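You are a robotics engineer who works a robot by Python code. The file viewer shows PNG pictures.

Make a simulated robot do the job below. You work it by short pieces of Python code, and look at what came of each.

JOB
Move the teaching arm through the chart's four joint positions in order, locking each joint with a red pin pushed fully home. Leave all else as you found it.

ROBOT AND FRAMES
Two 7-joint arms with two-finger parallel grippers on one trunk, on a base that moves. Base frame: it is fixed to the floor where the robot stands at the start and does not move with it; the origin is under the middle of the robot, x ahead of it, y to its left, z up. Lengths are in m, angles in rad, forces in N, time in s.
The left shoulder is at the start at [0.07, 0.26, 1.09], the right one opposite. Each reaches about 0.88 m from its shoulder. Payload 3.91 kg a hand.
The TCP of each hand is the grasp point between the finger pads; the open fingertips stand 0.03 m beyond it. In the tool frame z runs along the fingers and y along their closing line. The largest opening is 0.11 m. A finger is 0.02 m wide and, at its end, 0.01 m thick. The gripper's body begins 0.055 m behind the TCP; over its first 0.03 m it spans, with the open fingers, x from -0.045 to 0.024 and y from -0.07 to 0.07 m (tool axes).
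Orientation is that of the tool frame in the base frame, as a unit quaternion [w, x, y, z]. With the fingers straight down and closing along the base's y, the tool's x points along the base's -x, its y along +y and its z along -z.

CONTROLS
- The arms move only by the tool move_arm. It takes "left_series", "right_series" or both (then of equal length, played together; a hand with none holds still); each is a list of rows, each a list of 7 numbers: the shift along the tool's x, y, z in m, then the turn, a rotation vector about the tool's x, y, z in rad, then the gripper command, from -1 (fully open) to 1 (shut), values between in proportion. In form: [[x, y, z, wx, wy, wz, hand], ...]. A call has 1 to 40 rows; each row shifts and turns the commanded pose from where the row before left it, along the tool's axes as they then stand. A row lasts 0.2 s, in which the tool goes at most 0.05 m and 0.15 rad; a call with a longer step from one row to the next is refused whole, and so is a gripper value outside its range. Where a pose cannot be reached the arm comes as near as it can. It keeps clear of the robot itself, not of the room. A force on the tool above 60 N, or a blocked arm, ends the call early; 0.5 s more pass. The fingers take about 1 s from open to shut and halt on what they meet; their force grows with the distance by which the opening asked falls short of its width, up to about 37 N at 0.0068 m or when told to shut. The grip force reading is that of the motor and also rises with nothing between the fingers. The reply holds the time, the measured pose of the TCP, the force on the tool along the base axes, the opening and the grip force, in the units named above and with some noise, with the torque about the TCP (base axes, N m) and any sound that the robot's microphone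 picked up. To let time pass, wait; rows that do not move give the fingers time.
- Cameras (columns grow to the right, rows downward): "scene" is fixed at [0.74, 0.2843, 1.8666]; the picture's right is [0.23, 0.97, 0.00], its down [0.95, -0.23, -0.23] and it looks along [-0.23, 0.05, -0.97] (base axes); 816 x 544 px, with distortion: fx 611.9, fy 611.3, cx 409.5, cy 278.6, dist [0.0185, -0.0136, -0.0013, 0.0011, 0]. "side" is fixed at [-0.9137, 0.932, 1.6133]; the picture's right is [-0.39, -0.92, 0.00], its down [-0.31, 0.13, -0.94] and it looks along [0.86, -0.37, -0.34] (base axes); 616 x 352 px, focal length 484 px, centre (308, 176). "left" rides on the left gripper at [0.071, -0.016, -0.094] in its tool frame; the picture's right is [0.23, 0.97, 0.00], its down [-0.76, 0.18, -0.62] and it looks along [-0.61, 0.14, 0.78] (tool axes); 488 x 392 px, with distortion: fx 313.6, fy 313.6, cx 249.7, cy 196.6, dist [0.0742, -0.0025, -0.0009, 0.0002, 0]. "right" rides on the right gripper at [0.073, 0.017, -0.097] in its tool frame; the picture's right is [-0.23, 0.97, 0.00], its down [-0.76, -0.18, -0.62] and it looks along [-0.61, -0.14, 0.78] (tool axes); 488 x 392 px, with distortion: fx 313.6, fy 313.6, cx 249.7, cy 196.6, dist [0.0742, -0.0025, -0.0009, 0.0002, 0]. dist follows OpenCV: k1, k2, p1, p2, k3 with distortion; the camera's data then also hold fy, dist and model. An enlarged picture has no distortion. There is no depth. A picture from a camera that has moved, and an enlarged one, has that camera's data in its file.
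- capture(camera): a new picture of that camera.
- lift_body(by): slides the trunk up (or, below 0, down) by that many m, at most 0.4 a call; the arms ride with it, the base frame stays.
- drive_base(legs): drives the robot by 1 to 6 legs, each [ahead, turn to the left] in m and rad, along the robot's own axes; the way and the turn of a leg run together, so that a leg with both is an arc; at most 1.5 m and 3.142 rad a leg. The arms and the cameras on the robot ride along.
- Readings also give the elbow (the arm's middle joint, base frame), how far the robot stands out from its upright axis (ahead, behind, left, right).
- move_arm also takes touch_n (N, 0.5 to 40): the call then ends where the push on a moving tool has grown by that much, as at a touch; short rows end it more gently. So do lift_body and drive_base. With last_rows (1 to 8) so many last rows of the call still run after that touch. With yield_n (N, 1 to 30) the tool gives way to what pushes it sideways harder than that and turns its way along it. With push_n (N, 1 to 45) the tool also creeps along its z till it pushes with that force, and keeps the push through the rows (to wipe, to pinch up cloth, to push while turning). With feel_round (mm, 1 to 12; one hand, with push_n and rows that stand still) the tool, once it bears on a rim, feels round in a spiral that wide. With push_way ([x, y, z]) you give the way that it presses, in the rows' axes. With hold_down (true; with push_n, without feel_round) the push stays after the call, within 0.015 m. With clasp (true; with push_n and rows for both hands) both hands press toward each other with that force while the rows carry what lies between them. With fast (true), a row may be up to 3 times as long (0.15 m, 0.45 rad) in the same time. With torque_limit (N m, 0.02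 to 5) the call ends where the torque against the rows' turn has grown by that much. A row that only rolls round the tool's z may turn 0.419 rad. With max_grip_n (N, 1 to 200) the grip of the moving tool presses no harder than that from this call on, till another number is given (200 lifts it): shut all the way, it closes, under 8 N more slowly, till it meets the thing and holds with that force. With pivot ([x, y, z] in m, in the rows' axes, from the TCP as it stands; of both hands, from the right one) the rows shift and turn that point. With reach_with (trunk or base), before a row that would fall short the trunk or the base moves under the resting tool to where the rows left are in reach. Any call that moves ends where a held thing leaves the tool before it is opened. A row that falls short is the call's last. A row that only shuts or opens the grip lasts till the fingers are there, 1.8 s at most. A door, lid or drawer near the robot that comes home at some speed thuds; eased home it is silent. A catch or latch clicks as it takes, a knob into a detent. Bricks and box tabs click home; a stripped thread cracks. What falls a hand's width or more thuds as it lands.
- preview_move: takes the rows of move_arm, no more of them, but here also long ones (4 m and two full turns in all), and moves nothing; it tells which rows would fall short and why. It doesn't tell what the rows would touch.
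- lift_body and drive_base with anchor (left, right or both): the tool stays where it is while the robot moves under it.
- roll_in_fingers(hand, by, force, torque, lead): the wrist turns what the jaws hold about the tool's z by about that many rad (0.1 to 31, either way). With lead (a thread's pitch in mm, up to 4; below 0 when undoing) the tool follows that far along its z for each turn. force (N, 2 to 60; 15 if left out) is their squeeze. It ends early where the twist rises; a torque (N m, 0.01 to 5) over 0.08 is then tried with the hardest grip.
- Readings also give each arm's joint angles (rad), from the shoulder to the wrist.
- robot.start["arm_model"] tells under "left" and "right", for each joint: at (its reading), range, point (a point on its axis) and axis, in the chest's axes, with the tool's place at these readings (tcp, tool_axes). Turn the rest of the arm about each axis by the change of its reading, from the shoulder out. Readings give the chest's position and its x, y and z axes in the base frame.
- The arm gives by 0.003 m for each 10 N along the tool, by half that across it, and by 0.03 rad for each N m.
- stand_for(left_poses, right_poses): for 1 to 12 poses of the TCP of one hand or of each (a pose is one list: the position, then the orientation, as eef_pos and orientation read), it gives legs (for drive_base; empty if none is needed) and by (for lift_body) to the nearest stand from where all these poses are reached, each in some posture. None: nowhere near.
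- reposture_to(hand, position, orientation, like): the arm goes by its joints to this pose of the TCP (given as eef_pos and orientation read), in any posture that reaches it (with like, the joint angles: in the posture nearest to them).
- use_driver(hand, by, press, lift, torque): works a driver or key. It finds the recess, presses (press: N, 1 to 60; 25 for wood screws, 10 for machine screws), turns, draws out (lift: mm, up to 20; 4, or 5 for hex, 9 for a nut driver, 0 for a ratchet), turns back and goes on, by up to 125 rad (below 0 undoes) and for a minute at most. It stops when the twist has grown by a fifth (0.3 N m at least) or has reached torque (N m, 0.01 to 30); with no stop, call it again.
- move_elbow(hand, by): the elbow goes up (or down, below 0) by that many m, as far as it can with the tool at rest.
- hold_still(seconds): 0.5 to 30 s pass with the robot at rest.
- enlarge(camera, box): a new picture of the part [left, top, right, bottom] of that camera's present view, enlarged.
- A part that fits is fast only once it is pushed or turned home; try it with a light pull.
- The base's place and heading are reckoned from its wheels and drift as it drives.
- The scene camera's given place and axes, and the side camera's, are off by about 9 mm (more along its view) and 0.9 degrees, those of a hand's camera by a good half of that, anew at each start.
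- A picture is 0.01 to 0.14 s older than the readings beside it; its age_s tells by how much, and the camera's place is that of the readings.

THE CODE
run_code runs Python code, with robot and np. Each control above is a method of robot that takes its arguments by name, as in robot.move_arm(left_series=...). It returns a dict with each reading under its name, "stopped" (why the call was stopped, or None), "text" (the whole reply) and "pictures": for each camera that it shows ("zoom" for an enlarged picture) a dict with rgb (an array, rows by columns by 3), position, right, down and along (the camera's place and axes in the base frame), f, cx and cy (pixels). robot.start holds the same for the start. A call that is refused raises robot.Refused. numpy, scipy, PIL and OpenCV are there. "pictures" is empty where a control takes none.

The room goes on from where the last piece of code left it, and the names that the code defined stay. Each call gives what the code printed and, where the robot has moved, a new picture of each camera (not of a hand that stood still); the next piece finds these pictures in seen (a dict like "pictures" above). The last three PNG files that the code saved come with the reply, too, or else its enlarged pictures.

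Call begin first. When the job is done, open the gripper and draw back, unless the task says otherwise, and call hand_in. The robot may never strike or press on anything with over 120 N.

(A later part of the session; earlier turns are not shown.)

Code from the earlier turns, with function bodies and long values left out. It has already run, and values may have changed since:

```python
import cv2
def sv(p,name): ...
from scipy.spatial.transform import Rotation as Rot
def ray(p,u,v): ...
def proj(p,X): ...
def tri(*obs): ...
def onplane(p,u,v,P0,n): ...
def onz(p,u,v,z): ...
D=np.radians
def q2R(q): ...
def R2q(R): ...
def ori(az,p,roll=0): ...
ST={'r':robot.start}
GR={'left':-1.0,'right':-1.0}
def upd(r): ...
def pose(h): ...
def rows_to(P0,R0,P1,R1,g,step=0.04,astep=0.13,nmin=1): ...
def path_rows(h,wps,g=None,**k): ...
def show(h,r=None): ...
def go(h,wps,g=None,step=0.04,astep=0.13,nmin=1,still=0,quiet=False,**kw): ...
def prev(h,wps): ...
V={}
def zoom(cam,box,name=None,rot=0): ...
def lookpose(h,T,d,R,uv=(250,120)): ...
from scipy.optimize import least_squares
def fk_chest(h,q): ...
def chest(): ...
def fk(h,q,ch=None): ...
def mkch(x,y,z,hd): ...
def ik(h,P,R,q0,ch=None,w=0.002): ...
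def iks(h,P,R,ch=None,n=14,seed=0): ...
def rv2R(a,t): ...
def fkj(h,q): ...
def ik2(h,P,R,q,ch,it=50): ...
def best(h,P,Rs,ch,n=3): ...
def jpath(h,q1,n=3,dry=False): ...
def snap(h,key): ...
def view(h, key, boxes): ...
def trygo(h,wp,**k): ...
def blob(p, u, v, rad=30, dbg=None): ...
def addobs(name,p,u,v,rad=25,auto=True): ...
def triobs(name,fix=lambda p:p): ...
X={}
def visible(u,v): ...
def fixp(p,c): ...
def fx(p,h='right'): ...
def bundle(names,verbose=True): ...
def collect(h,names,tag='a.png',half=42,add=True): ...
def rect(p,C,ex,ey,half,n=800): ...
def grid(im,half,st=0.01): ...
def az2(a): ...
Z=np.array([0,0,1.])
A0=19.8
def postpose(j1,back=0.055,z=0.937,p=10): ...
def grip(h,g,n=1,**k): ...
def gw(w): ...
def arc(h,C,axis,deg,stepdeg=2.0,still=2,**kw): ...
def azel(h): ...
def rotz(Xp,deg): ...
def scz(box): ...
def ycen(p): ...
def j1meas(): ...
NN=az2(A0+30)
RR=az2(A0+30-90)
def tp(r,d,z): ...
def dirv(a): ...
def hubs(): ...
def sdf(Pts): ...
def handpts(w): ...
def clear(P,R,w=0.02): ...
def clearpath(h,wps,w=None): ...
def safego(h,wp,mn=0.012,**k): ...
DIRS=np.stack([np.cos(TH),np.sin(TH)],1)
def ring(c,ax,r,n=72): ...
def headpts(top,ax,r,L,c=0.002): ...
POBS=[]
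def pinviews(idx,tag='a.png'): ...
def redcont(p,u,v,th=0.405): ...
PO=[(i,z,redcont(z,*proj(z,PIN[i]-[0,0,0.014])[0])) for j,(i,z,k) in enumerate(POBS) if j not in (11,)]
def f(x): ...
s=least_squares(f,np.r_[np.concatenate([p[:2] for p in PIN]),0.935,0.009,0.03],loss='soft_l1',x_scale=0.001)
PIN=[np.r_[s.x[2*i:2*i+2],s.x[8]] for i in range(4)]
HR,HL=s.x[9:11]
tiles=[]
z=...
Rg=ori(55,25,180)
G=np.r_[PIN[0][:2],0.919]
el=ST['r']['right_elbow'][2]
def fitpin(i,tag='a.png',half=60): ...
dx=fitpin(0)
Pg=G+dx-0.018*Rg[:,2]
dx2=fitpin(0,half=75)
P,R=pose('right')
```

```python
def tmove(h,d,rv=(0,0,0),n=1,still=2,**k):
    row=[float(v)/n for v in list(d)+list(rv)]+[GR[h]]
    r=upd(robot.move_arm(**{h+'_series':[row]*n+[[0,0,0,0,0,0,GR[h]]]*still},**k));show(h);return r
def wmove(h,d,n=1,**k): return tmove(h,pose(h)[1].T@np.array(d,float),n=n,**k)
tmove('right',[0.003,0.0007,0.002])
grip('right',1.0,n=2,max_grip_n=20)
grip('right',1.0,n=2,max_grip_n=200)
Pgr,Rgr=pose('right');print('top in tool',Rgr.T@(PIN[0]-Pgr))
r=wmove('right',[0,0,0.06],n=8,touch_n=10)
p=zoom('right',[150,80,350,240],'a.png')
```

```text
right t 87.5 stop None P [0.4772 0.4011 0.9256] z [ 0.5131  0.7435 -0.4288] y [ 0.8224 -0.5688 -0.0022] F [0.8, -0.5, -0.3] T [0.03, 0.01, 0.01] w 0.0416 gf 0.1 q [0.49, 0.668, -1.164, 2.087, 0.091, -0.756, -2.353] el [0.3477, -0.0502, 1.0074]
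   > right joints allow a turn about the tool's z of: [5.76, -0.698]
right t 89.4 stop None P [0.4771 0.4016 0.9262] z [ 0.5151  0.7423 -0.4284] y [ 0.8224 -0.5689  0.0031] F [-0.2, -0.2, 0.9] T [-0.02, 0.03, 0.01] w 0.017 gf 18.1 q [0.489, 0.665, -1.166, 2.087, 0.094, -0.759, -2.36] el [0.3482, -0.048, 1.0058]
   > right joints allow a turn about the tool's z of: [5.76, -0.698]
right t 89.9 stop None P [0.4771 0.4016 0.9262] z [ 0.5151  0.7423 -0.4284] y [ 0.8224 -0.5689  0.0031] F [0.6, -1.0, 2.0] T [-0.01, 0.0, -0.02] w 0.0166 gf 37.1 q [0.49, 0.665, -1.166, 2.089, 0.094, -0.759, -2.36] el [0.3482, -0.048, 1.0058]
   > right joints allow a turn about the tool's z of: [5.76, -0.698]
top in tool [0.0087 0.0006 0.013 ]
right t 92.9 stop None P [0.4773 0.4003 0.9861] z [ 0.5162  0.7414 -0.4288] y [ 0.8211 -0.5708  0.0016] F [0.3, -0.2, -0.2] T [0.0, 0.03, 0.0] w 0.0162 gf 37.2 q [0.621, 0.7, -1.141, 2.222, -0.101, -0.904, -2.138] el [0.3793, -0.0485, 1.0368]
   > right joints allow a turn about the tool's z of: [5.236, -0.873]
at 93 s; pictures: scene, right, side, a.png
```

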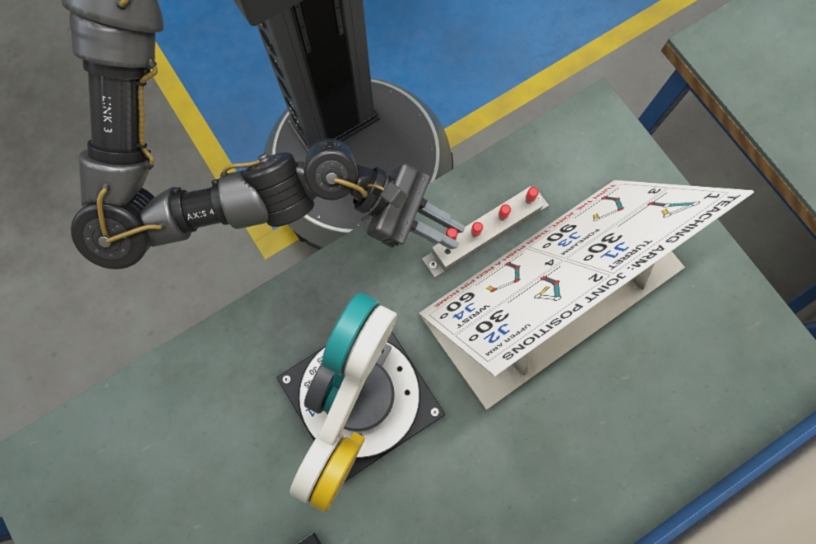

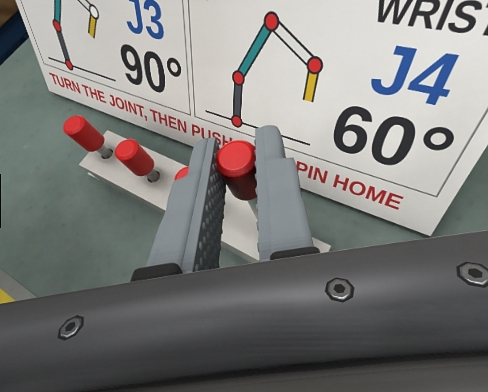

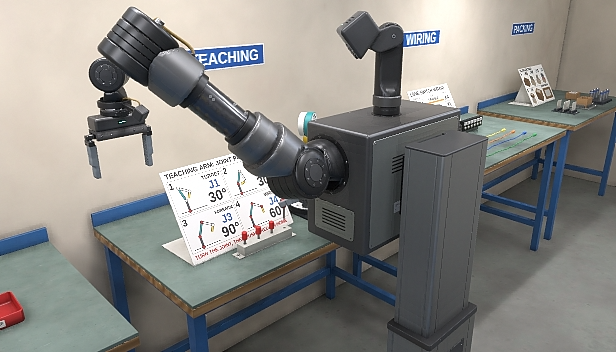

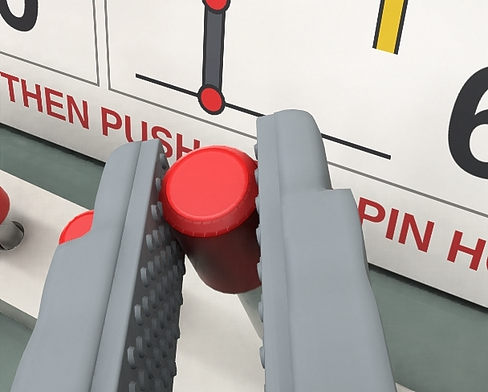

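```python
HOLD={'top':Rgr.T@(PIN[0]-Pgr),'ax':Rgr.T@(-Z)};HOLD['top'][1]=0
go('right',[(np.array([0.47,0.37,1.02]),None)],step=0.02)
P,R=pose('right');T=P+R@(HOLD['top']+0.035*HOLD['ax']);print(T)
for az,p in [(-50,50),(-35,55),(-65,55)]:
    Rl=ori(az,p,0);Pl=lookpose('left',T,0.28,Rl,(250,130));print(az,p,Pl,best('left',Pl,[Rl],chest(),5),{k:round(v,3) for k,v in clear(Pl,Rl,0.11).items() if v<0.08})
Rl=ori(-50,50,0);Pl=lookpose('left',T,0.28,Rl,(250,130))
r=prev('left',[([0.30,0.68,1.2],ori(-20,70,0)),(Pl,Rl)])
show('left')
```

```text
right t 93.9 stop None P [0.4686 0.3699 1.0217] z [ 0.5162  0.7414 -0.4288] y [ 0.8211 -0.5708  0.0016] F [0.3, 1.2, 0.4] T [0.02, 0.01, -0.03] w 0.0162 gf 37.5 q [0.703, 0.805, -1.143, 2.351, -0.232, -0.942, -1.944] el [0.3906, -0.0782, 1.0669]
   > right joints allow a turn about the tool's z of: [4.887, -1.047]
[0.4774 0.3826 0.989 ]
-50 50 [0.3777 0.4815 1.0766] (np.float64(0.24), 0, array([ 1.7 ,  0.48, -1.72,  2.28, -0.82, -0.34,  2.05]), array([0.23, 0.84, 1.32])) {}
-35 55 [0.3622 0.4477 1.0885] (np.float64(0.16), 0, array([ 1.97,  0.19, -1.9 ,  2.35, -0.88, -0.45,  2.7 ]), array([0.27, 0.74, 1.42])) {}
-65 55 [0.4102 0.4965 1.0885] (np.float64(0.47), 0, array([ 1.74,  0.47, -1.71,  2.04, -0.84,  0.03,  1.71]), array([0.23, 0.84, 1.33])) {}
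left hand would fall short: row 10, 11 (row 10: joint 1, 2 at its end (1 is at the shoulder); short by 0.032 m and 0.07 rad; another posture of the arm reaches the last pose; with reach_with the robot looks for a place from which the rows are in reach)
left t 93.9 stop None P [0.2194 0.9047 1.2776] z [ 0.  0. -1.] y [-0.3312  0.9436  0.    ] F [0.3, 0.6, -0.7] T [-0.02, 0.02, -0.01] w 0.1101 gf 0.1 q [-0.29, 2.368, 0.433, 1.812, -1.377, 0.737, 2.183] el [-0.0293, 0.8643, 1.5386]
   > right joints allow a turn about the tool's z of: [4.887, -1.047]
at 94 s; pictures: scene, right, side
```

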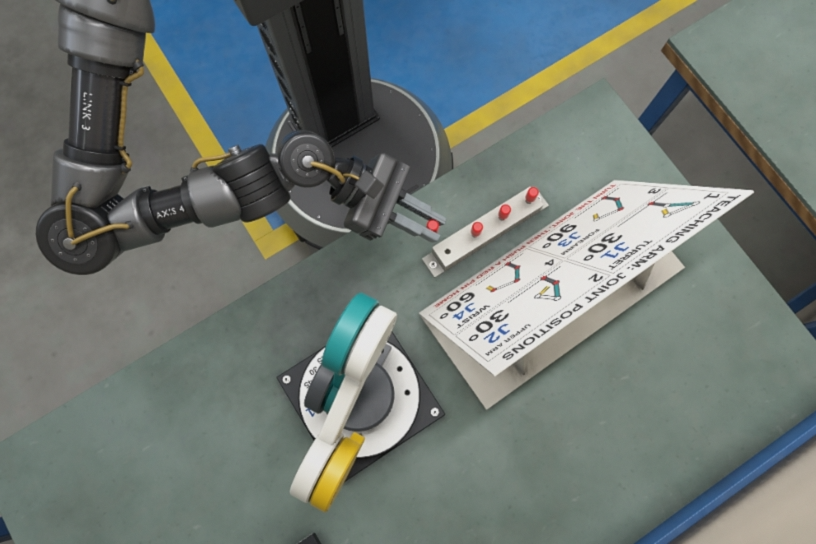

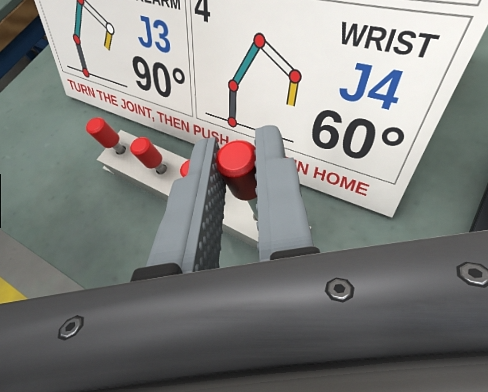

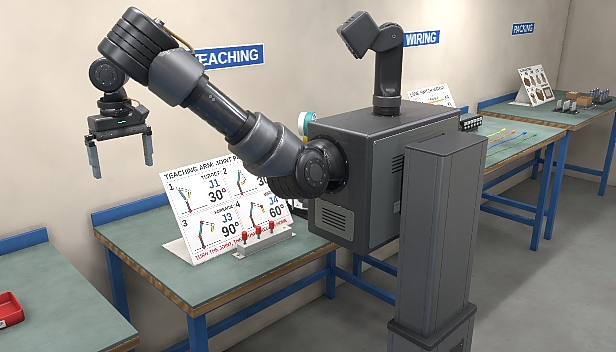

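```python
for Pl,Rl in [(np.array([0.36,0.58,1.10]),ori(-55,55,0)),(np.array([0.35,0.64,1.12]),ori(-58,55,0)),(np.array([0.33,0.70,1.14]),ori(-60,55,0))]:
    wp=[([0.30,0.78,1.22],ori(-25,72,0)),(Pl,Rl)]
    if safego('left',wp,still=3): break
p=robot.capture(camera='left')['pictures']['left'];u,v=proj(p,T)[0];print(u,v)
zl=zoom('left',[u-50,max(0,v-40),u+50,max(0,v-40)+80],'a.png')
```

```text
clear {}
every row is in reach
left t 97.4 stop None P [0.3568 0.5776 1.1011] z [ 0.3263 -0.4676 -0.8215] y [0.8207 0.5713 0.0008] F [-0.2, -0.4, 0.5] T [0.01, 0.02, -0.01] w 0.1101 gf 0.0 q [-0.979, 2.539, 0.84, 2.272, -0.407, -0.012, 1.847] el [0.1546, 0.8671, 1.4407]
   > left joints allow a turn about the tool's z of: [4.712, -1.047]
213.61173819004995 155.75998494259082
at 97 s; pictures: scene, left, side, a.png
```

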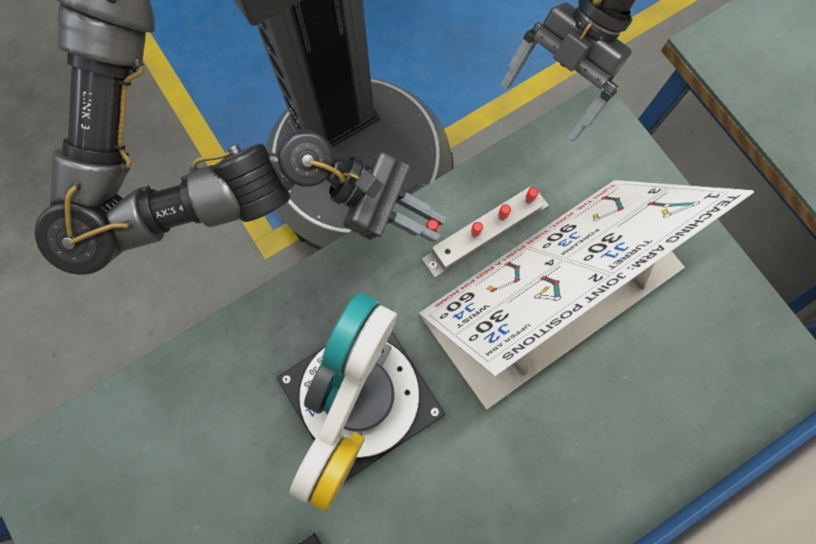

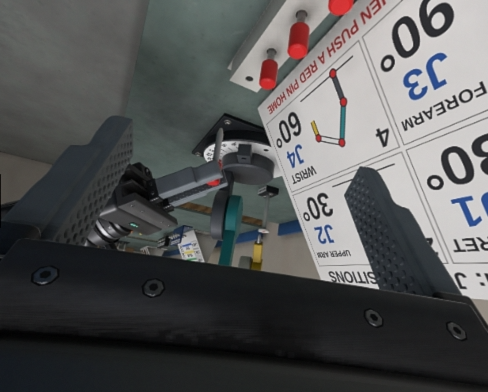

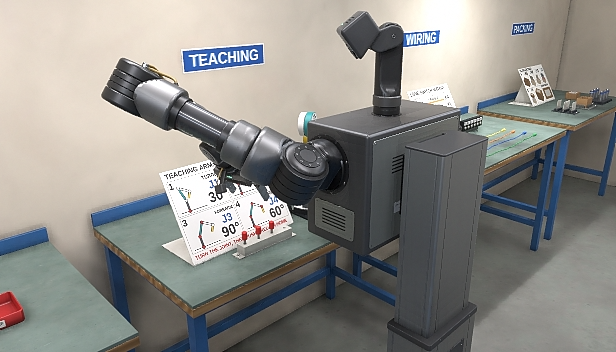

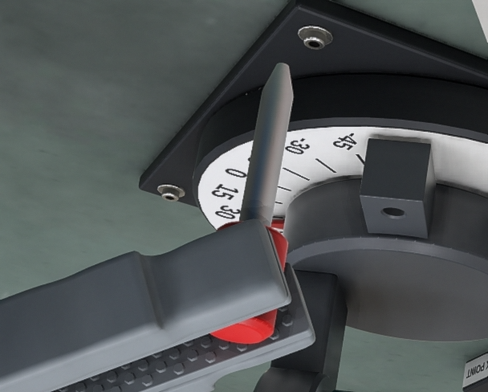

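```python
P,R=pose('right');top=P+R@HOLD['top'];nrm=T-zl['position'];nrm[2]=0;nrm/=np.linalg.norm(nrm)
a=onplane(zl,240,329,top,nrm);b=onplane(zl,283,65,top,nrm);print(top,a,b,b-a)
PL=float(a[2]-b[2]);print('lug seen by left',proj(zl,X['lug30']))
LUG=np.array([0.6213,0.2657,0.909])
def pinpose(tip,R): return np.array(tip)-R@(HOLD['top']+PL*HOLD['ax'])
# tool orientation at insertion: as at the grip, turned about the vertical
def Rins(az): return Rot.from_rotvec(Z*D(az-55.2)).as_matrix()@Rgr
R1=Rins(15);print(R1@HOLD['ax'])
wp=[(pinpose([0.50,0.31,0.95],Rins(40)),Rins(40)),(pinpose([0.57,0.28,0.935],Rins(22)),Rins(22)),(pinpose(LUG+[0,0,0.012],R1),R1)]
clearpath('right',wp);r=prev('right',wp+[(pinpose(LUG-[0,0,0.046],R1),R1)])
for dz in (0.012,0,-0.02,-0.046): print({k:round(v,3) for k,v in clear(pinpose(LUG+[0,0,dz],R1),R1,0.017).items() if v<0.03})
```

```text
[0.477  0.3831 1.0241] [0.4802 0.3854 1.0216] [0.4796 0.3849 0.9524] [-0.0007 -0.0005 -0.0691]
lug seen by left [[380.2304 217.4476]]
[ 0.  0. -1.]
clear {'dial2': 0.008, 'teal': 0.007}
every row is in reach
{'dial2': 0.008, 'teal': 0.006}
{'dial2': 0.01, 'teal': 0.01}
{'turret': 0.021, 'lug': 0.025, 'dial2': 0.018, 'teal': 0.018}
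{'plate': 0.025, 'turret': 0.001, 'lug': -0.001}
at 97 s; pictures: scene, side
```

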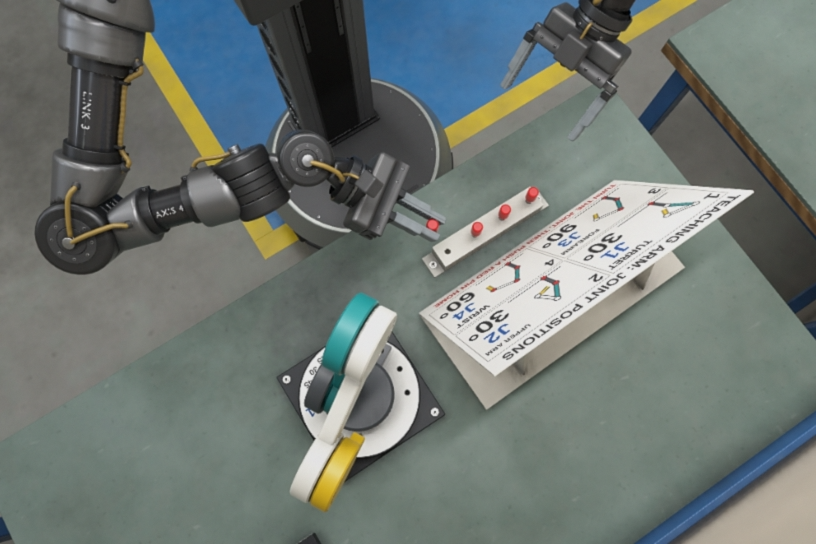

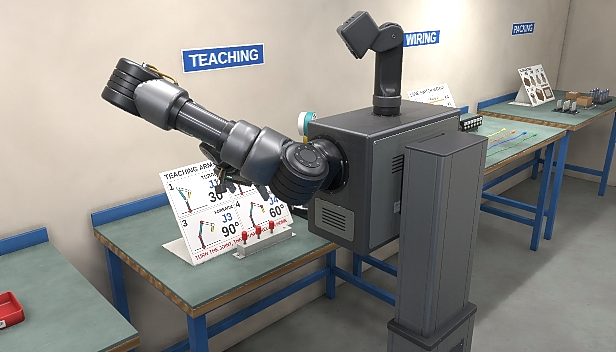

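```python
PL=0.0705
St=LUG-0.055*az2(15)+[0,0,0.012]
wp=[(pinpose([0.50,0.31,0.95],Rins(40)),Rins(40)),(pinpose(St,R1),R1)]
safego('right',wp,step=0.025,still=3)
p=fx(robot.capture(camera='right')['pictures']['right']);print(proj(p,LUG))
u,v=proj(p,LUG)[0]
zr=fx(zoom('right',[u-60,v-48,u+60,v+48],'a.png'));print(proj(zr,LUG))
zl=zoom('left',[200,115,282,181],'b.png')
```

```text
clear {'dial2': 0.035, 'teal': 0.04}
right hand would fall short: row 5 (row 5: joint 7 at its end (1 is at the shoulder); short by 0.029 m and 0.14 rad; another posture of the arm reaches the last pose; with reach_with the robot looks for a place from which the rows are in reach)
[[590.9438 220.3631]]
Traceback (most recent call last):
  File "code43", line 8, in <module>
    zr=fx(zoom('right',[u-60,v-48,u+60,v+48],'a.png'));print(proj(zr,LUG))
          ~~~~^^^^^^^^^^^^^^^^^^^^^^^^^^^^^^^^^^^^^^^
  File "code6", line 5, in zoom
    p=robot.enlarge(camera=cam,box=[int(b) for b in box])['pictures']['zoom']
      ~~~~~~~~~~~~~^^^^^^^^^^^^^^^^^^^^^^^^^^^^^^^^^^^^^^
Refused: 530 is not a number from 0 to 488
at 97 s; pictures: scene, side
```

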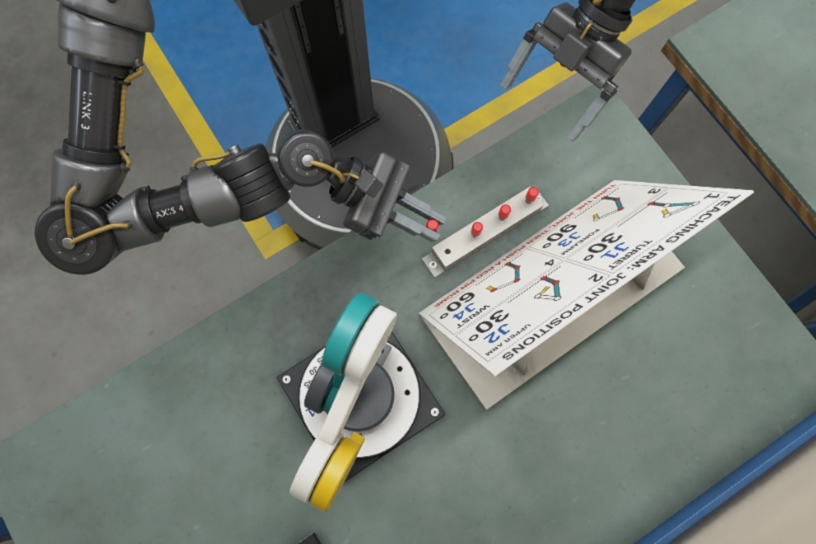

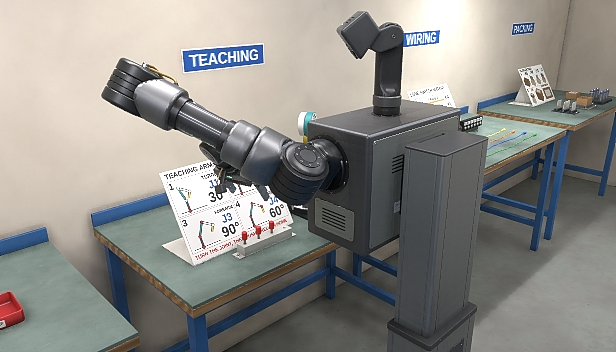

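```python
R1=Rins(25)
St=LUG-0.05*az2(15)+[0,0,0.012]
wp=[(pinpose([0.51,0.31,0.945],Rins(45)),Rins(45)),(pinpose(St,R1),R1)]
full=wp+[(pinpose(LUG+[0,0,0.012],R1),R1)]
clearpath('right',full);r=prev('right',full+[(pinpose(LUG-[0,0,0.044],R1),R1)])
if 'every' in r['text']:
    go('right',wp,step=0.025,still=3)
    p=fx(robot.capture(camera='right')['pictures']['right']);print(proj(p,LUG))
    u,v=proj(p,LUG)[0]
    zr=fx(zoom('right',[u-60,v-48,u+60,v+48],'a.png'));print(proj(zr,LUG))
    zl=zoom('left',[200,115,282,181],'b.png')
```

```text
clear {'dial2': 0.008, 'teal': 0.004}
every row is in reach
right t 99.7 stop None P [0.5613 0.2482 0.9879] z [ 0.8169  0.3849 -0.4295] y [ 0.4257 -0.9049 -0.0013] F [0.2, 0.5, -0.2] T [0.01, 0.04, 0.02] w 0.0162 gf 37.2 q [0.37, 0.857, -0.934, 2.251, 0.394, -1.072, -2.395] el [0.3216, -0.1185, 1.0354]
   > right joints allow a turn about the tool's z of: [5.411, -0.524]
[[269.8402 157.2039]]
[[247.8329 195.5491]]
at 100 s; pictures: scene, right, side, a.png, b.png
```

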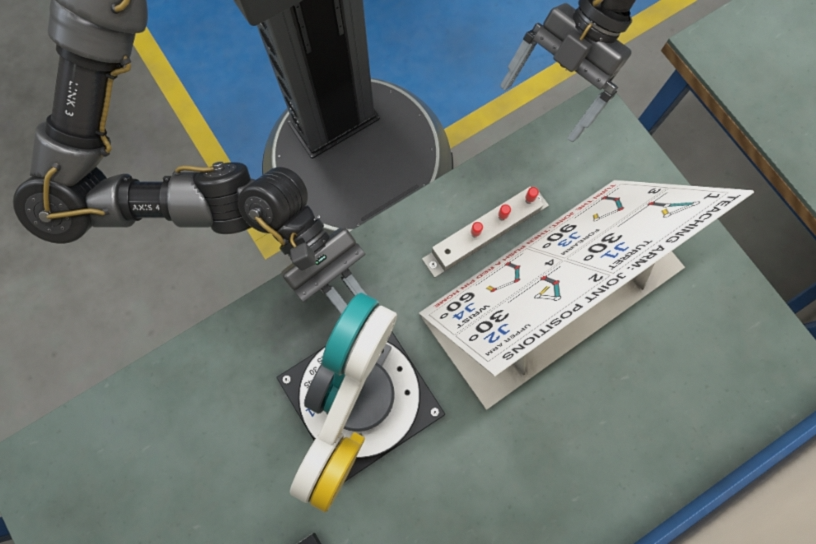

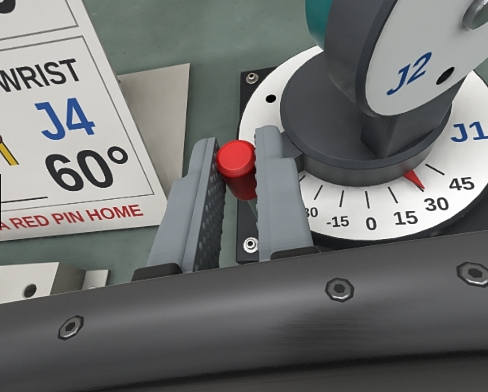

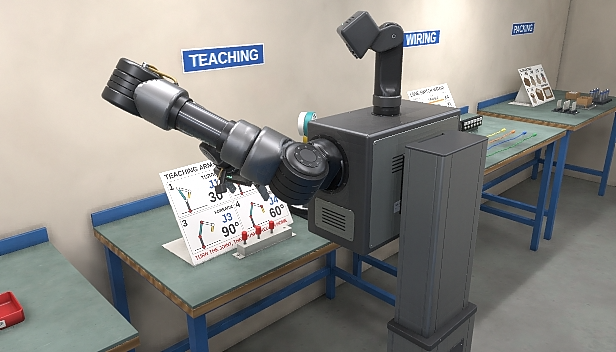

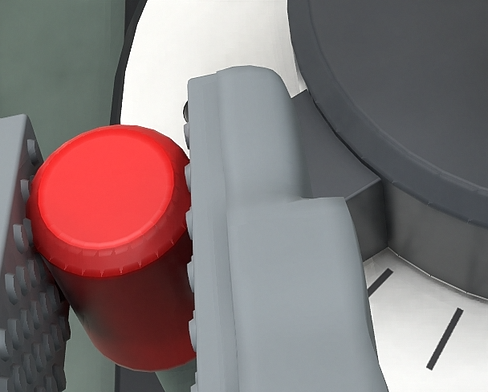

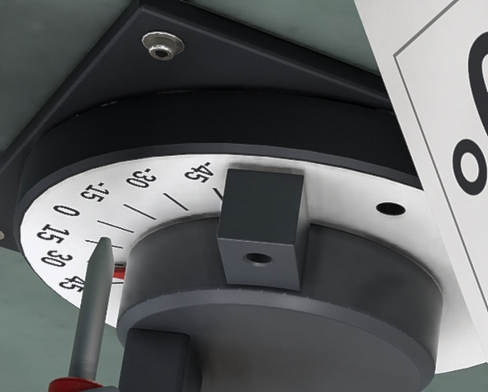

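```python
X['hm30']=rotz(X['h30'],-60)
o=collect('right',['hm30','j2b'],None,add=False)
for n,(z,b) in o.items():
    zz=fx(z);print(n,(onz(zz,b[0],b[1],X[n][2]) if n=='hm30' else onplane(zz,b[0],b[1],X[n],NN))-X[n])
wp=[(pinpose(LUG-0.025*az2(5)+[0,0,0.008],R1),R1),(pinpose(LUG+[0,0,0.006],R1),R1)]
clearpath('right',wp)
go('right',wp,step=0.008,touch_n=4,still=3)
def tipnow():
    P,R=pose('right');return P+R@(HOLD['top']+PL*HOLD['ax']),R@HOLD['ax']
print(tipnow())
zl=zoom('left',[200,125,282,191],'b.png')
```

```text
hm30 [247.8505 194.4044  63.3392  47.9365] pred 246.4 195.8 dia 0.0099
j2b [242.6921 196.7214 135.0488  41.0448] pred 268.0 198.8 dia 0.0132
hm30 [ 0.0003 -0.0001  0.    ]
clear {'turret': 0.048, 'dial2': 0.008, 'teal': 0.005}
right t 102.4 stop None P [0.6082 0.2585 0.9831] z [ 0.8189  0.3826 -0.4278] y [ 0.4278 -0.9038  0.0104] F [-0.2, 0.1, -0.4] T [0.04, 0.01, 0.02] w 0.0162 gf 37.3 q [0.489, 0.846, -0.927, 2.105, 0.147, -1.012, -2.169] el [0.3511, -0.1058, 1.0492]
   > right joints allow a turn about the tool's z of: [5.934, -0.873]
(array([0.6224, 0.2647, 0.9149]), array([ 0.0038, -0.0064, -1.    ]))
at 102 s; pictures: scene, right, side, b.png
```

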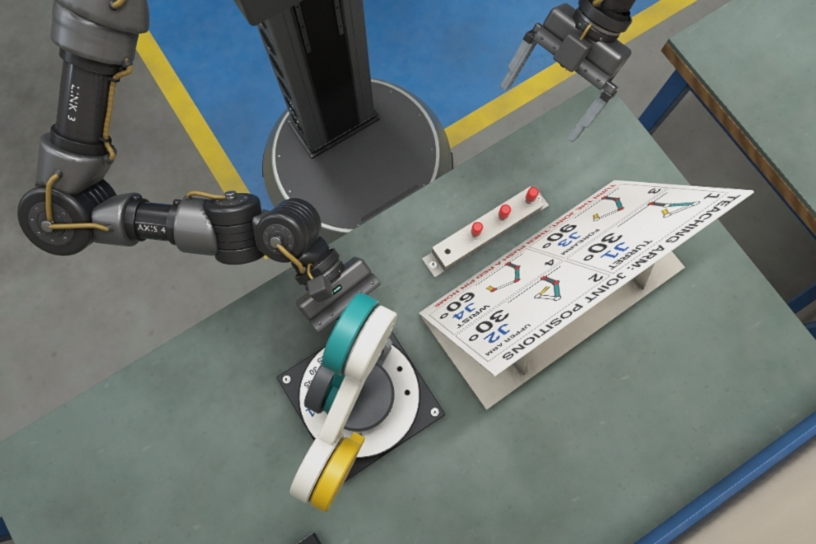

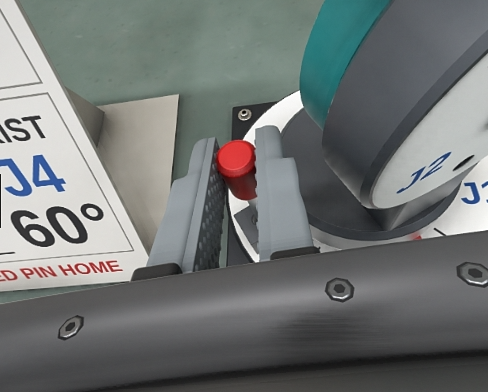

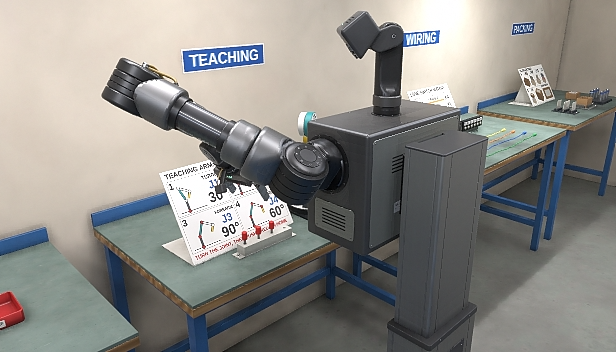

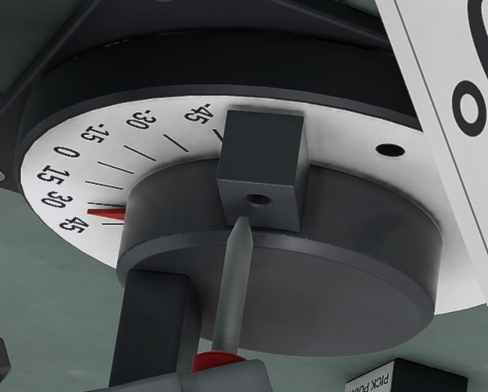

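```python
zr=fx(zoom('right',[190,125,310,245]))
r=upd(robot.hold_still(seconds=0.5))
P,R=pose('right');top=P+R@HOLD['top'];ax=R@HOLD['ax']
im=zr['rgb'].copy()
def poly(im,p,pts,col,closed=True): cv2.polylines(im,[np.round(proj(p,pts)).astype(np.int32)],closed,col,1)
poly(im,zr,ring(top,ax,HR-0.002),(0,255,0));poly(im,zr,ring(top+0.002*ax,ax,HR),(0,255,0));poly(im,zr,ring(top+(HL-0.002)*ax,ax,HR),(0,255,0));poly(im,zr,ring(top+0.06*ax,ax,0.004),(0,255,255))
poly(im,zr,ring(LUG,Z,0.0045),(255,255,0))
poly(im,zr,[tp(r_,d_,0.909) for r_,d_ in [(-0.055,-0.012),(-0.087,-0.012),(-0.087,0.012),(-0.055,0.012)]],(255,0,255),False)
sv(cv2.resize(im,None,fx=2,fy=2,interpolation=cv2.INTER_CUBIC),'a.png')
```

```text
at 103 s; pictures: scene, side, a.png
```

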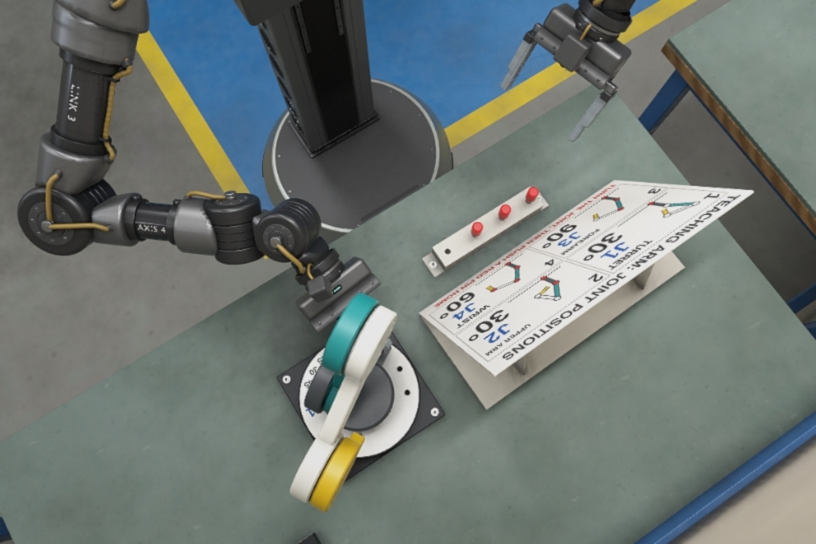

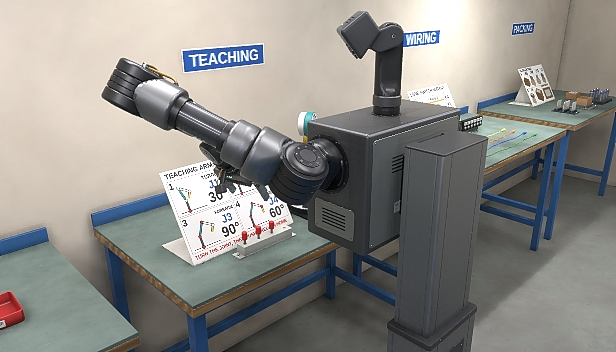

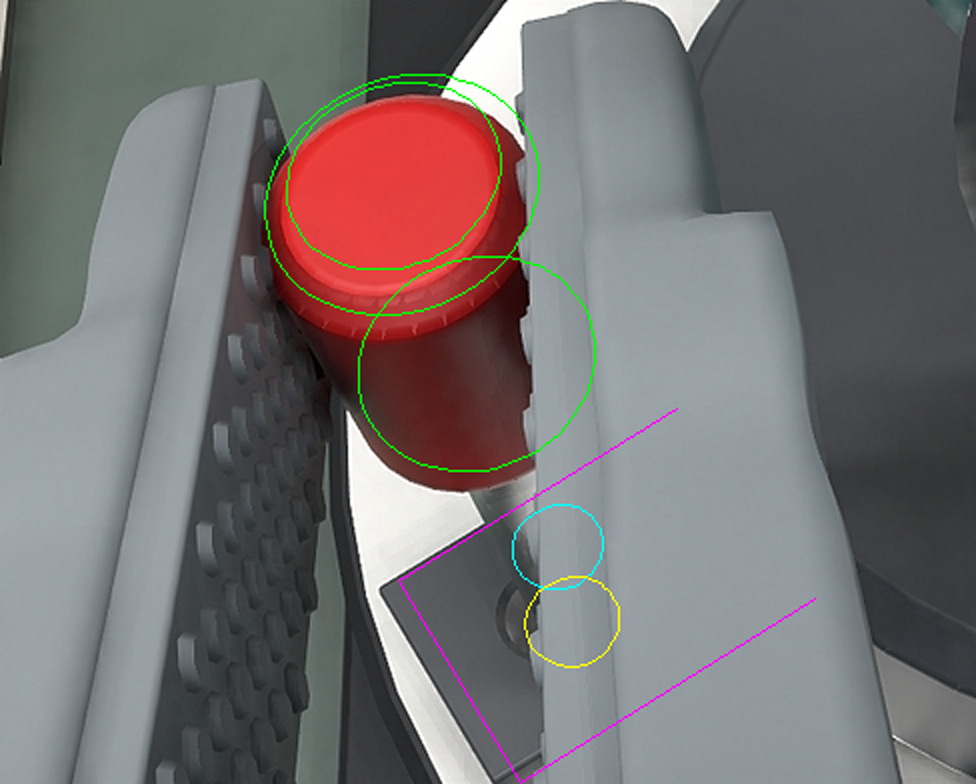

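```python
wmove('right',0.0028*az2(115)+0.0023*az2(25)-0.003*Z,still=4)
print(tipnow())
zl=zoom('left',[200,125,282,191],'b.png')
zr=fx(zoom('right',[205,165,295,240],'a.png'))
```

```text
right t 104.0 stop None P [0.6082 0.2615 0.9807] z [ 0.8189  0.3826 -0.4278] y [ 0.4278 -0.9038  0.0104] F [-0.2, 0.5, 0.1] T [0.02, 0.0, 0.03] w 0.0162 gf 37.2 q [0.489, 0.834, -0.932, 2.094, 0.162, -1.009, -2.187] el [0.3512, -0.1035, 1.0451]
   > right joints allow a turn about the tool's z of: [5.76, -0.873]
(array([0.6224, 0.2677, 0.9125]), array([ 0.0038, -0.0064, -1.    ]))
at 104 s; pictures: scene, right, side, b.png, a.png
```

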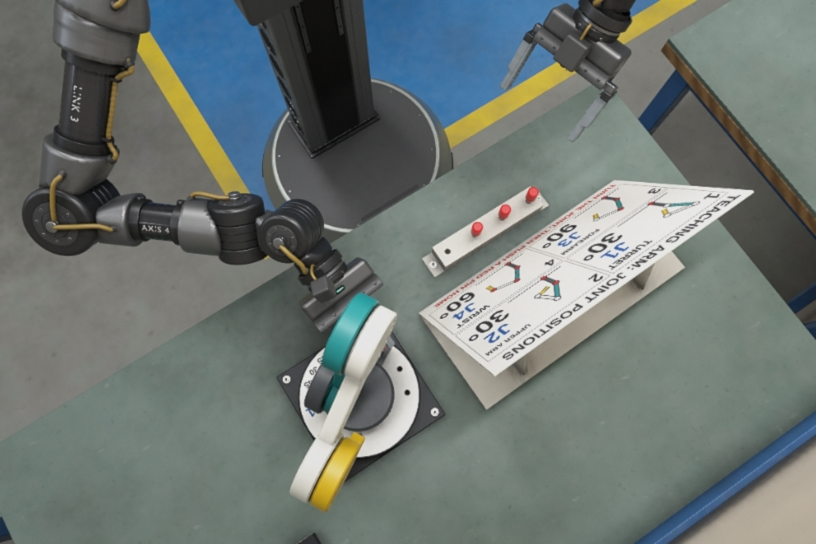

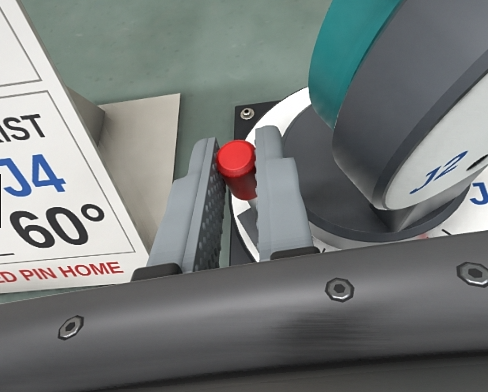

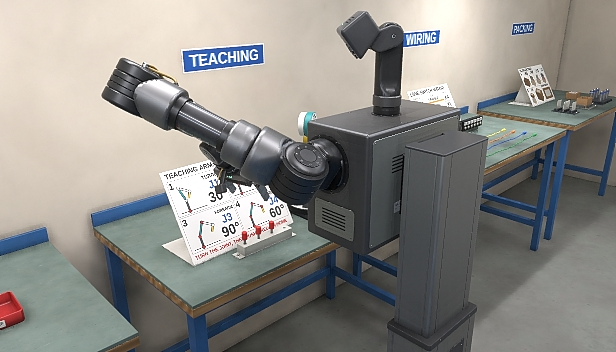

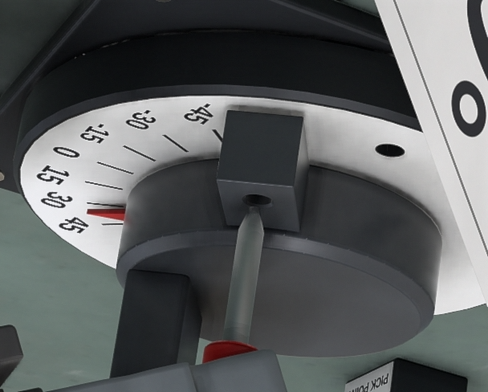

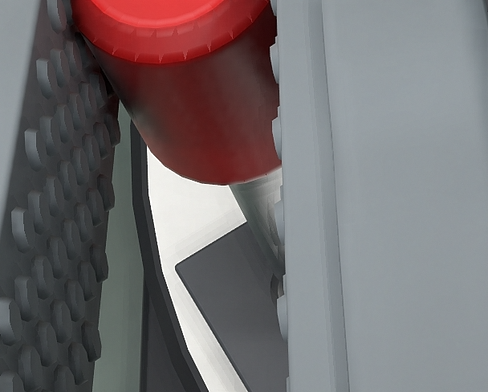

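```python
r=wmove('right',-0.014*Z+0.0005*NN,n=7,touch_n=6,still=3);print(tipnow()[0])
if not r['stopped']:
    r=wmove('right',-0.012*Z,n=6,touch_n=6,still=3);print(tipnow()[0])
zl=zoom('left',[200,125,282,191],'b.png')
```

```text
right t 106.2 stop None P [0.6084 0.262  0.9653] z [ 0.8187  0.3846 -0.4265] y [ 0.429  -0.9032  0.009 ] F [0.7, 0.0, -0.1] T [-0.02, -0.03, 0.03] w 0.0162 gf 36.5 q [0.463, 0.819, -0.946, 2.065, 0.23, -0.976, -2.246] el [0.3466, -0.1004, 1.0393]
   > right joints allow a turn about the tool's z of: [5.585, -0.873]
[0.6227 0.2683 0.8971]
right t 108.2 stop None P [0.6084 0.2634 0.9546] z [ 0.8189  0.3826 -0.4278] y [ 0.4278 -0.9038  0.0104] F [0.1, 0.3, 0.0] T [0.02, -0.02, 0.02] w 0.0162 gf 37.0 q [0.447, 0.805, -0.958, 2.037, 0.265, -0.946, -2.276] el [0.3412, -0.0986, 1.0336]
   > right joints allow a turn about the tool's z of: [5.585, -0.873]
[0.6226 0.2696 0.8864]
at 108 s; pictures: scene, right, side, b.png
```

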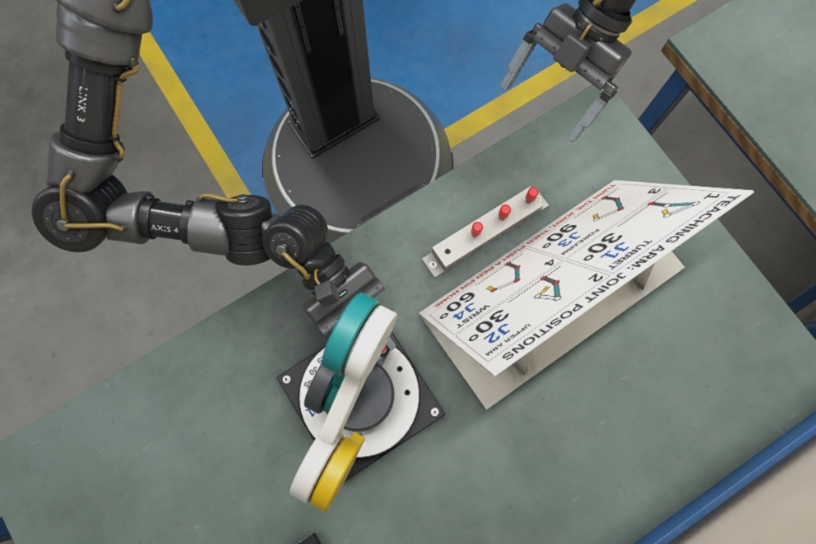

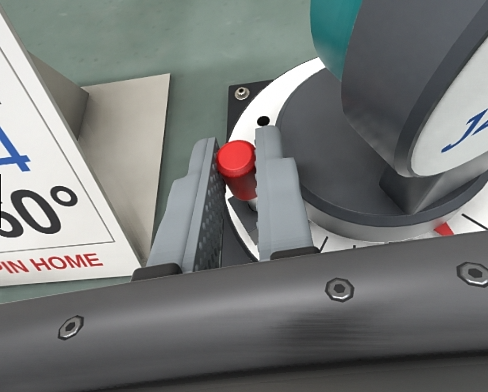

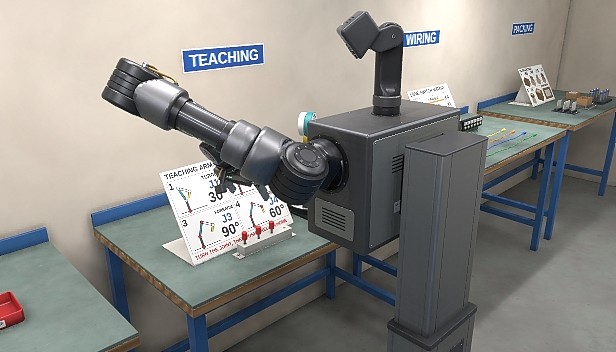

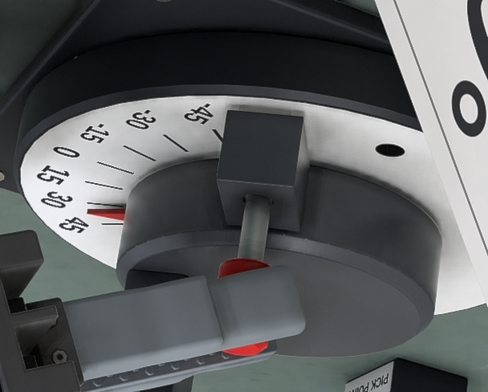

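```python
r=wmove('right',-0.012*Z,n=6,touch_n=8,still=3);print(tipnow()[0])
if not r['stopped']:
    r=wmove('right',-0.014*Z,n=12,touch_n=8,still=3);print(tipnow()[0])
zl=zoom('left',[200,125,282,191],'b.png')
```

```text
right t 110.2 stop None P [0.6098 0.2621 0.9408] z [ 0.8189  0.3826 -0.4278] y [ 0.4278 -0.9038  0.0104] F [0.7, -0.9, -0.6] T [0.01, -0.01, -0.01] w 0.0162 gf 37.3 q [0.433, 0.796, -0.967, 2.009, 0.295, -0.916, -2.297] el [0.337, -0.0944, 1.0271]
   > right joints allow a turn about the tool's z of: [5.411, -0.873]
[0.624  0.2683 0.8726]
right t 113.4 stop None P [0.6099 0.2635 0.9317] z [ 0.82    0.3837 -0.4248] y [ 0.4273 -0.9041  0.0083] F [-0.7, -0.5, 6.2] T [0.02, 0.0, -0.01] w 0.0162 gf 37.1 q [0.417, 0.784, -0.977, 1.979, 0.333, -0.881, -2.323] el [0.3326, -0.0925, 1.0223]
   > right joints allow a turn about the tool's z of: [5.411, -0.873]
[0.6243 0.2699 0.8635]
at 113 s; pictures: scene, right, side, b.png
```

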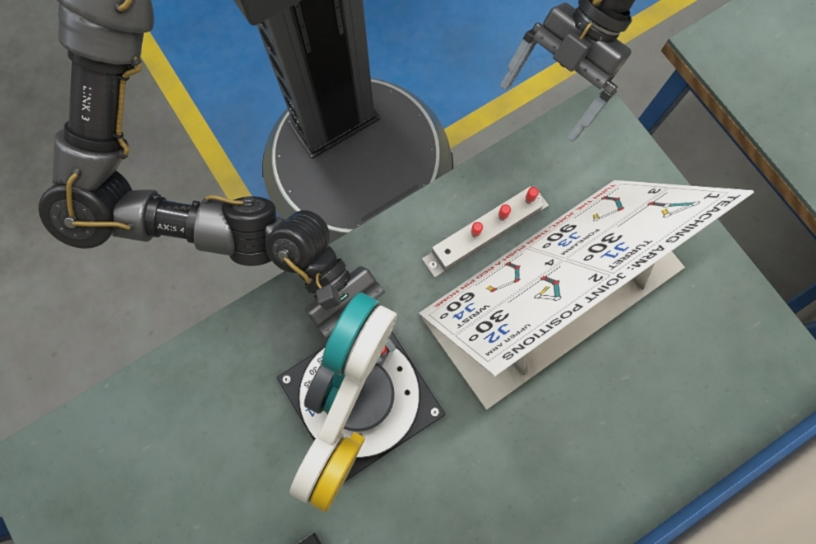

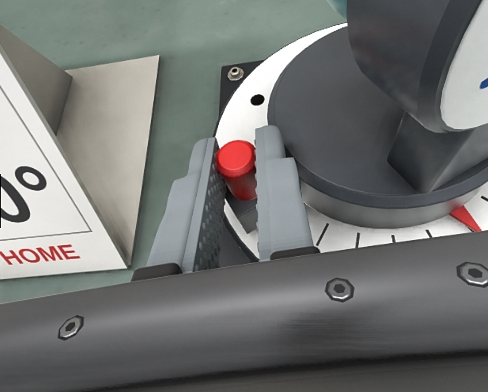

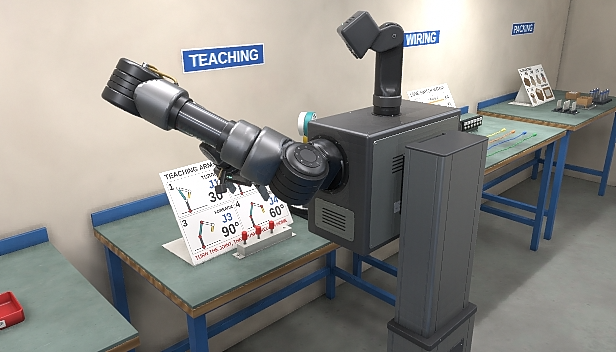

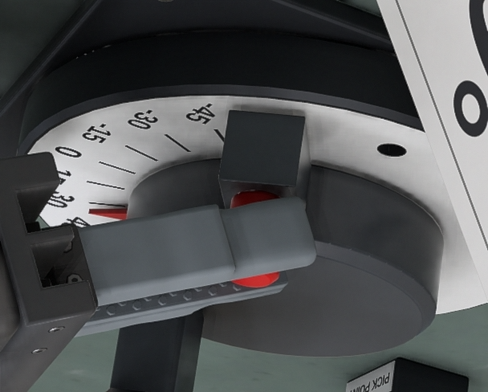

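```python
r=wmove('right',-0.004*Z,n=4,touch_n=12,still=3);print(tipnow()[0])
r=wmove('right',0.005*Z,n=2,still=2);print(tipnow()[0])
grip('right',gw(0.025),n=3)
r=tmove('right',[0.002,0,-0.05],n=6,touch_n=6,still=3)
zl=zoom('left',[200,125,282,191],'b.png')
```

```text
right t 115.0 stop None P [0.6097 0.2635 0.9316] z [ 0.8216  0.386  -0.4196] y [ 0.4285 -0.9035  0.0079] F [1.0, -1.5, 13.6] T [0.03, -0.01, -0.03] w 0.0162 gf 37.5 q [0.414, 0.782, -0.977, 1.976, 0.342, -0.873, -2.33] el [0.3296, -0.0925, 1.0235]
   > right joints allow a turn about the tool's z of: [5.411, -0.873]
[0.6244 0.2701 0.8635]
right t 115.9 stop None P [0.6099 0.2636 0.9317] z [ 0.8194  0.3852 -0.4245] y [ 0.4283 -0.9036  0.0067] F [0.0, -0.1, 3.2] T [0.03, -0.05, 0.02] w 0.0162 gf 36.6 q [0.417, 0.784, -0.976, 1.981, 0.332, -0.883, -2.321] el [0.3346, -0.0926, 1.0217]
   > right joints allow a turn about the tool's z of: [5.411, -0.873]
[0.6242 0.2701 0.8635]
right t 117.1 stop None P [0.6082 0.2639 0.9296] z [ 0.8189  0.3861 -0.4247] y [ 0.4298 -0.9029  0.0077] F [-0.8, 3.1, 1.9] T [0.04, -0.04, 0.1] w 0.0248 gf 0.1 q [0.414, 0.782, -0.979, 1.979, 0.337, -0.876, -2.327] el [0.3325, -0.092, 1.0252]
   > right joints allow a turn about the tool's z of: [5.411, -0.873]
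right t 119.8 stop None P [0.5686 0.2447 0.9513] z [ 0.82    0.3837 -0.4248] y [ 0.4273 -0.9041  0.0083] F [0.2, 0.4, 0.4] T [0.03, -0.01, 0.0] w 0.0255 gf 0.1 q [0.333, 0.84, -0.974, 2.155, 0.475, -0.955, -2.447] el [0.3144, -0.1175, 1.0279]
   > right joints allow a turn about the tool's z of: [5.76, -0.524]
at 120 s; pictures: scene, right, side, b.png
```

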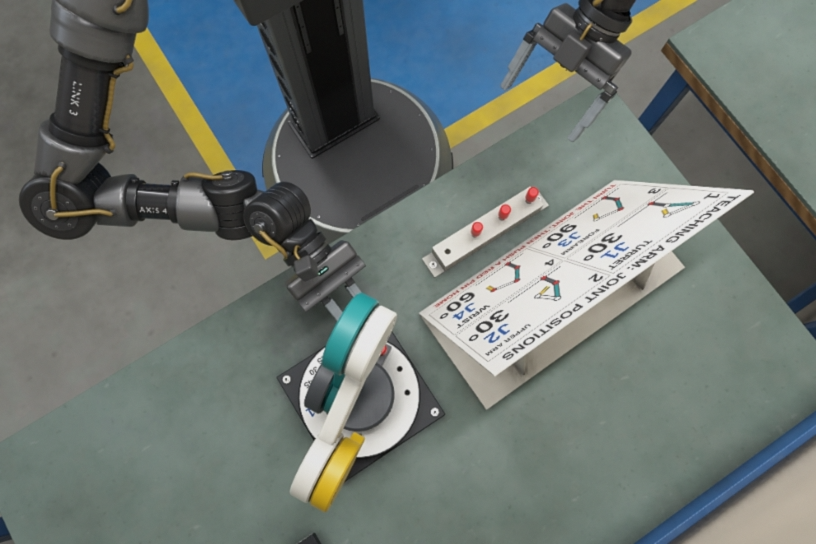

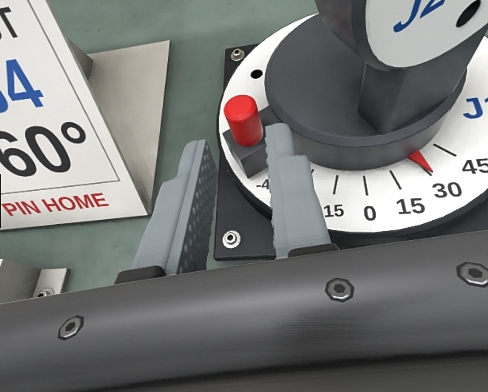

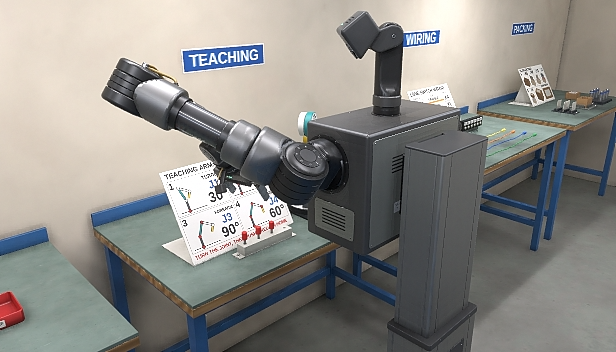

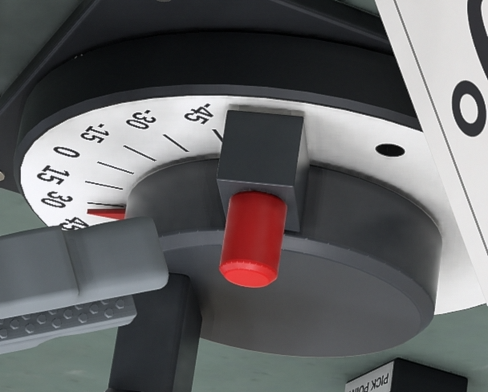

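```python
zoom('right',[195,85,305,175],'c.png')
Rf=ori(A0+30,0,180)
P1=tp(0.0,-0.15,1.03)
safego('right',[([0.53,0.20,0.98],ori(32,18,180)),([0.53,0.12,1.01],ori(45,6,180)),(P1,Rf)],g=-1.0,still=3)
V['f1']=robot.capture(camera='right')['pictures']['right']
o=collect('right',['j2b'],None)
sv(grid(rect(fx(V['f1']),tp(0,-0.05,1.0),RR,Z,0.07,700),0.07),'a.png')
P2=tp(0.02,-0.14,1.20)
r=prev('right',[(P2,ori(A0+30,-8,180))])
```

```text
clear {'plate': 0.047, 'turret': 0.031, 'lug': 0.025, 'dial2': 0.03, 'teal': 0.038}
every row is in reach
right t 122.1 stop None P [0.5838 0.1022 1.0304] z [ 0.6421  0.7666 -0.0038] y [ 0.7666 -0.6421 -0.0018] F [0.5, 0.2, 0.3] T [-0.01, 0.02, 0.04] w 0.1099 gf 0.0 q [0.136, 1.354, -0.89, 1.944, 0.559, 0.18, -2.037] el [0.2784, -0.2361, 1.1768]
   > right joints allow a turn about the tool's z of: [5.061, -0.873]
j2b [246.7796 199.8868  67.453   55.6245] pred 248.0 200.7 dia 0.0088
every row is in reach
at 122 s; pictures: scene, right, side, c.png, a.png
```

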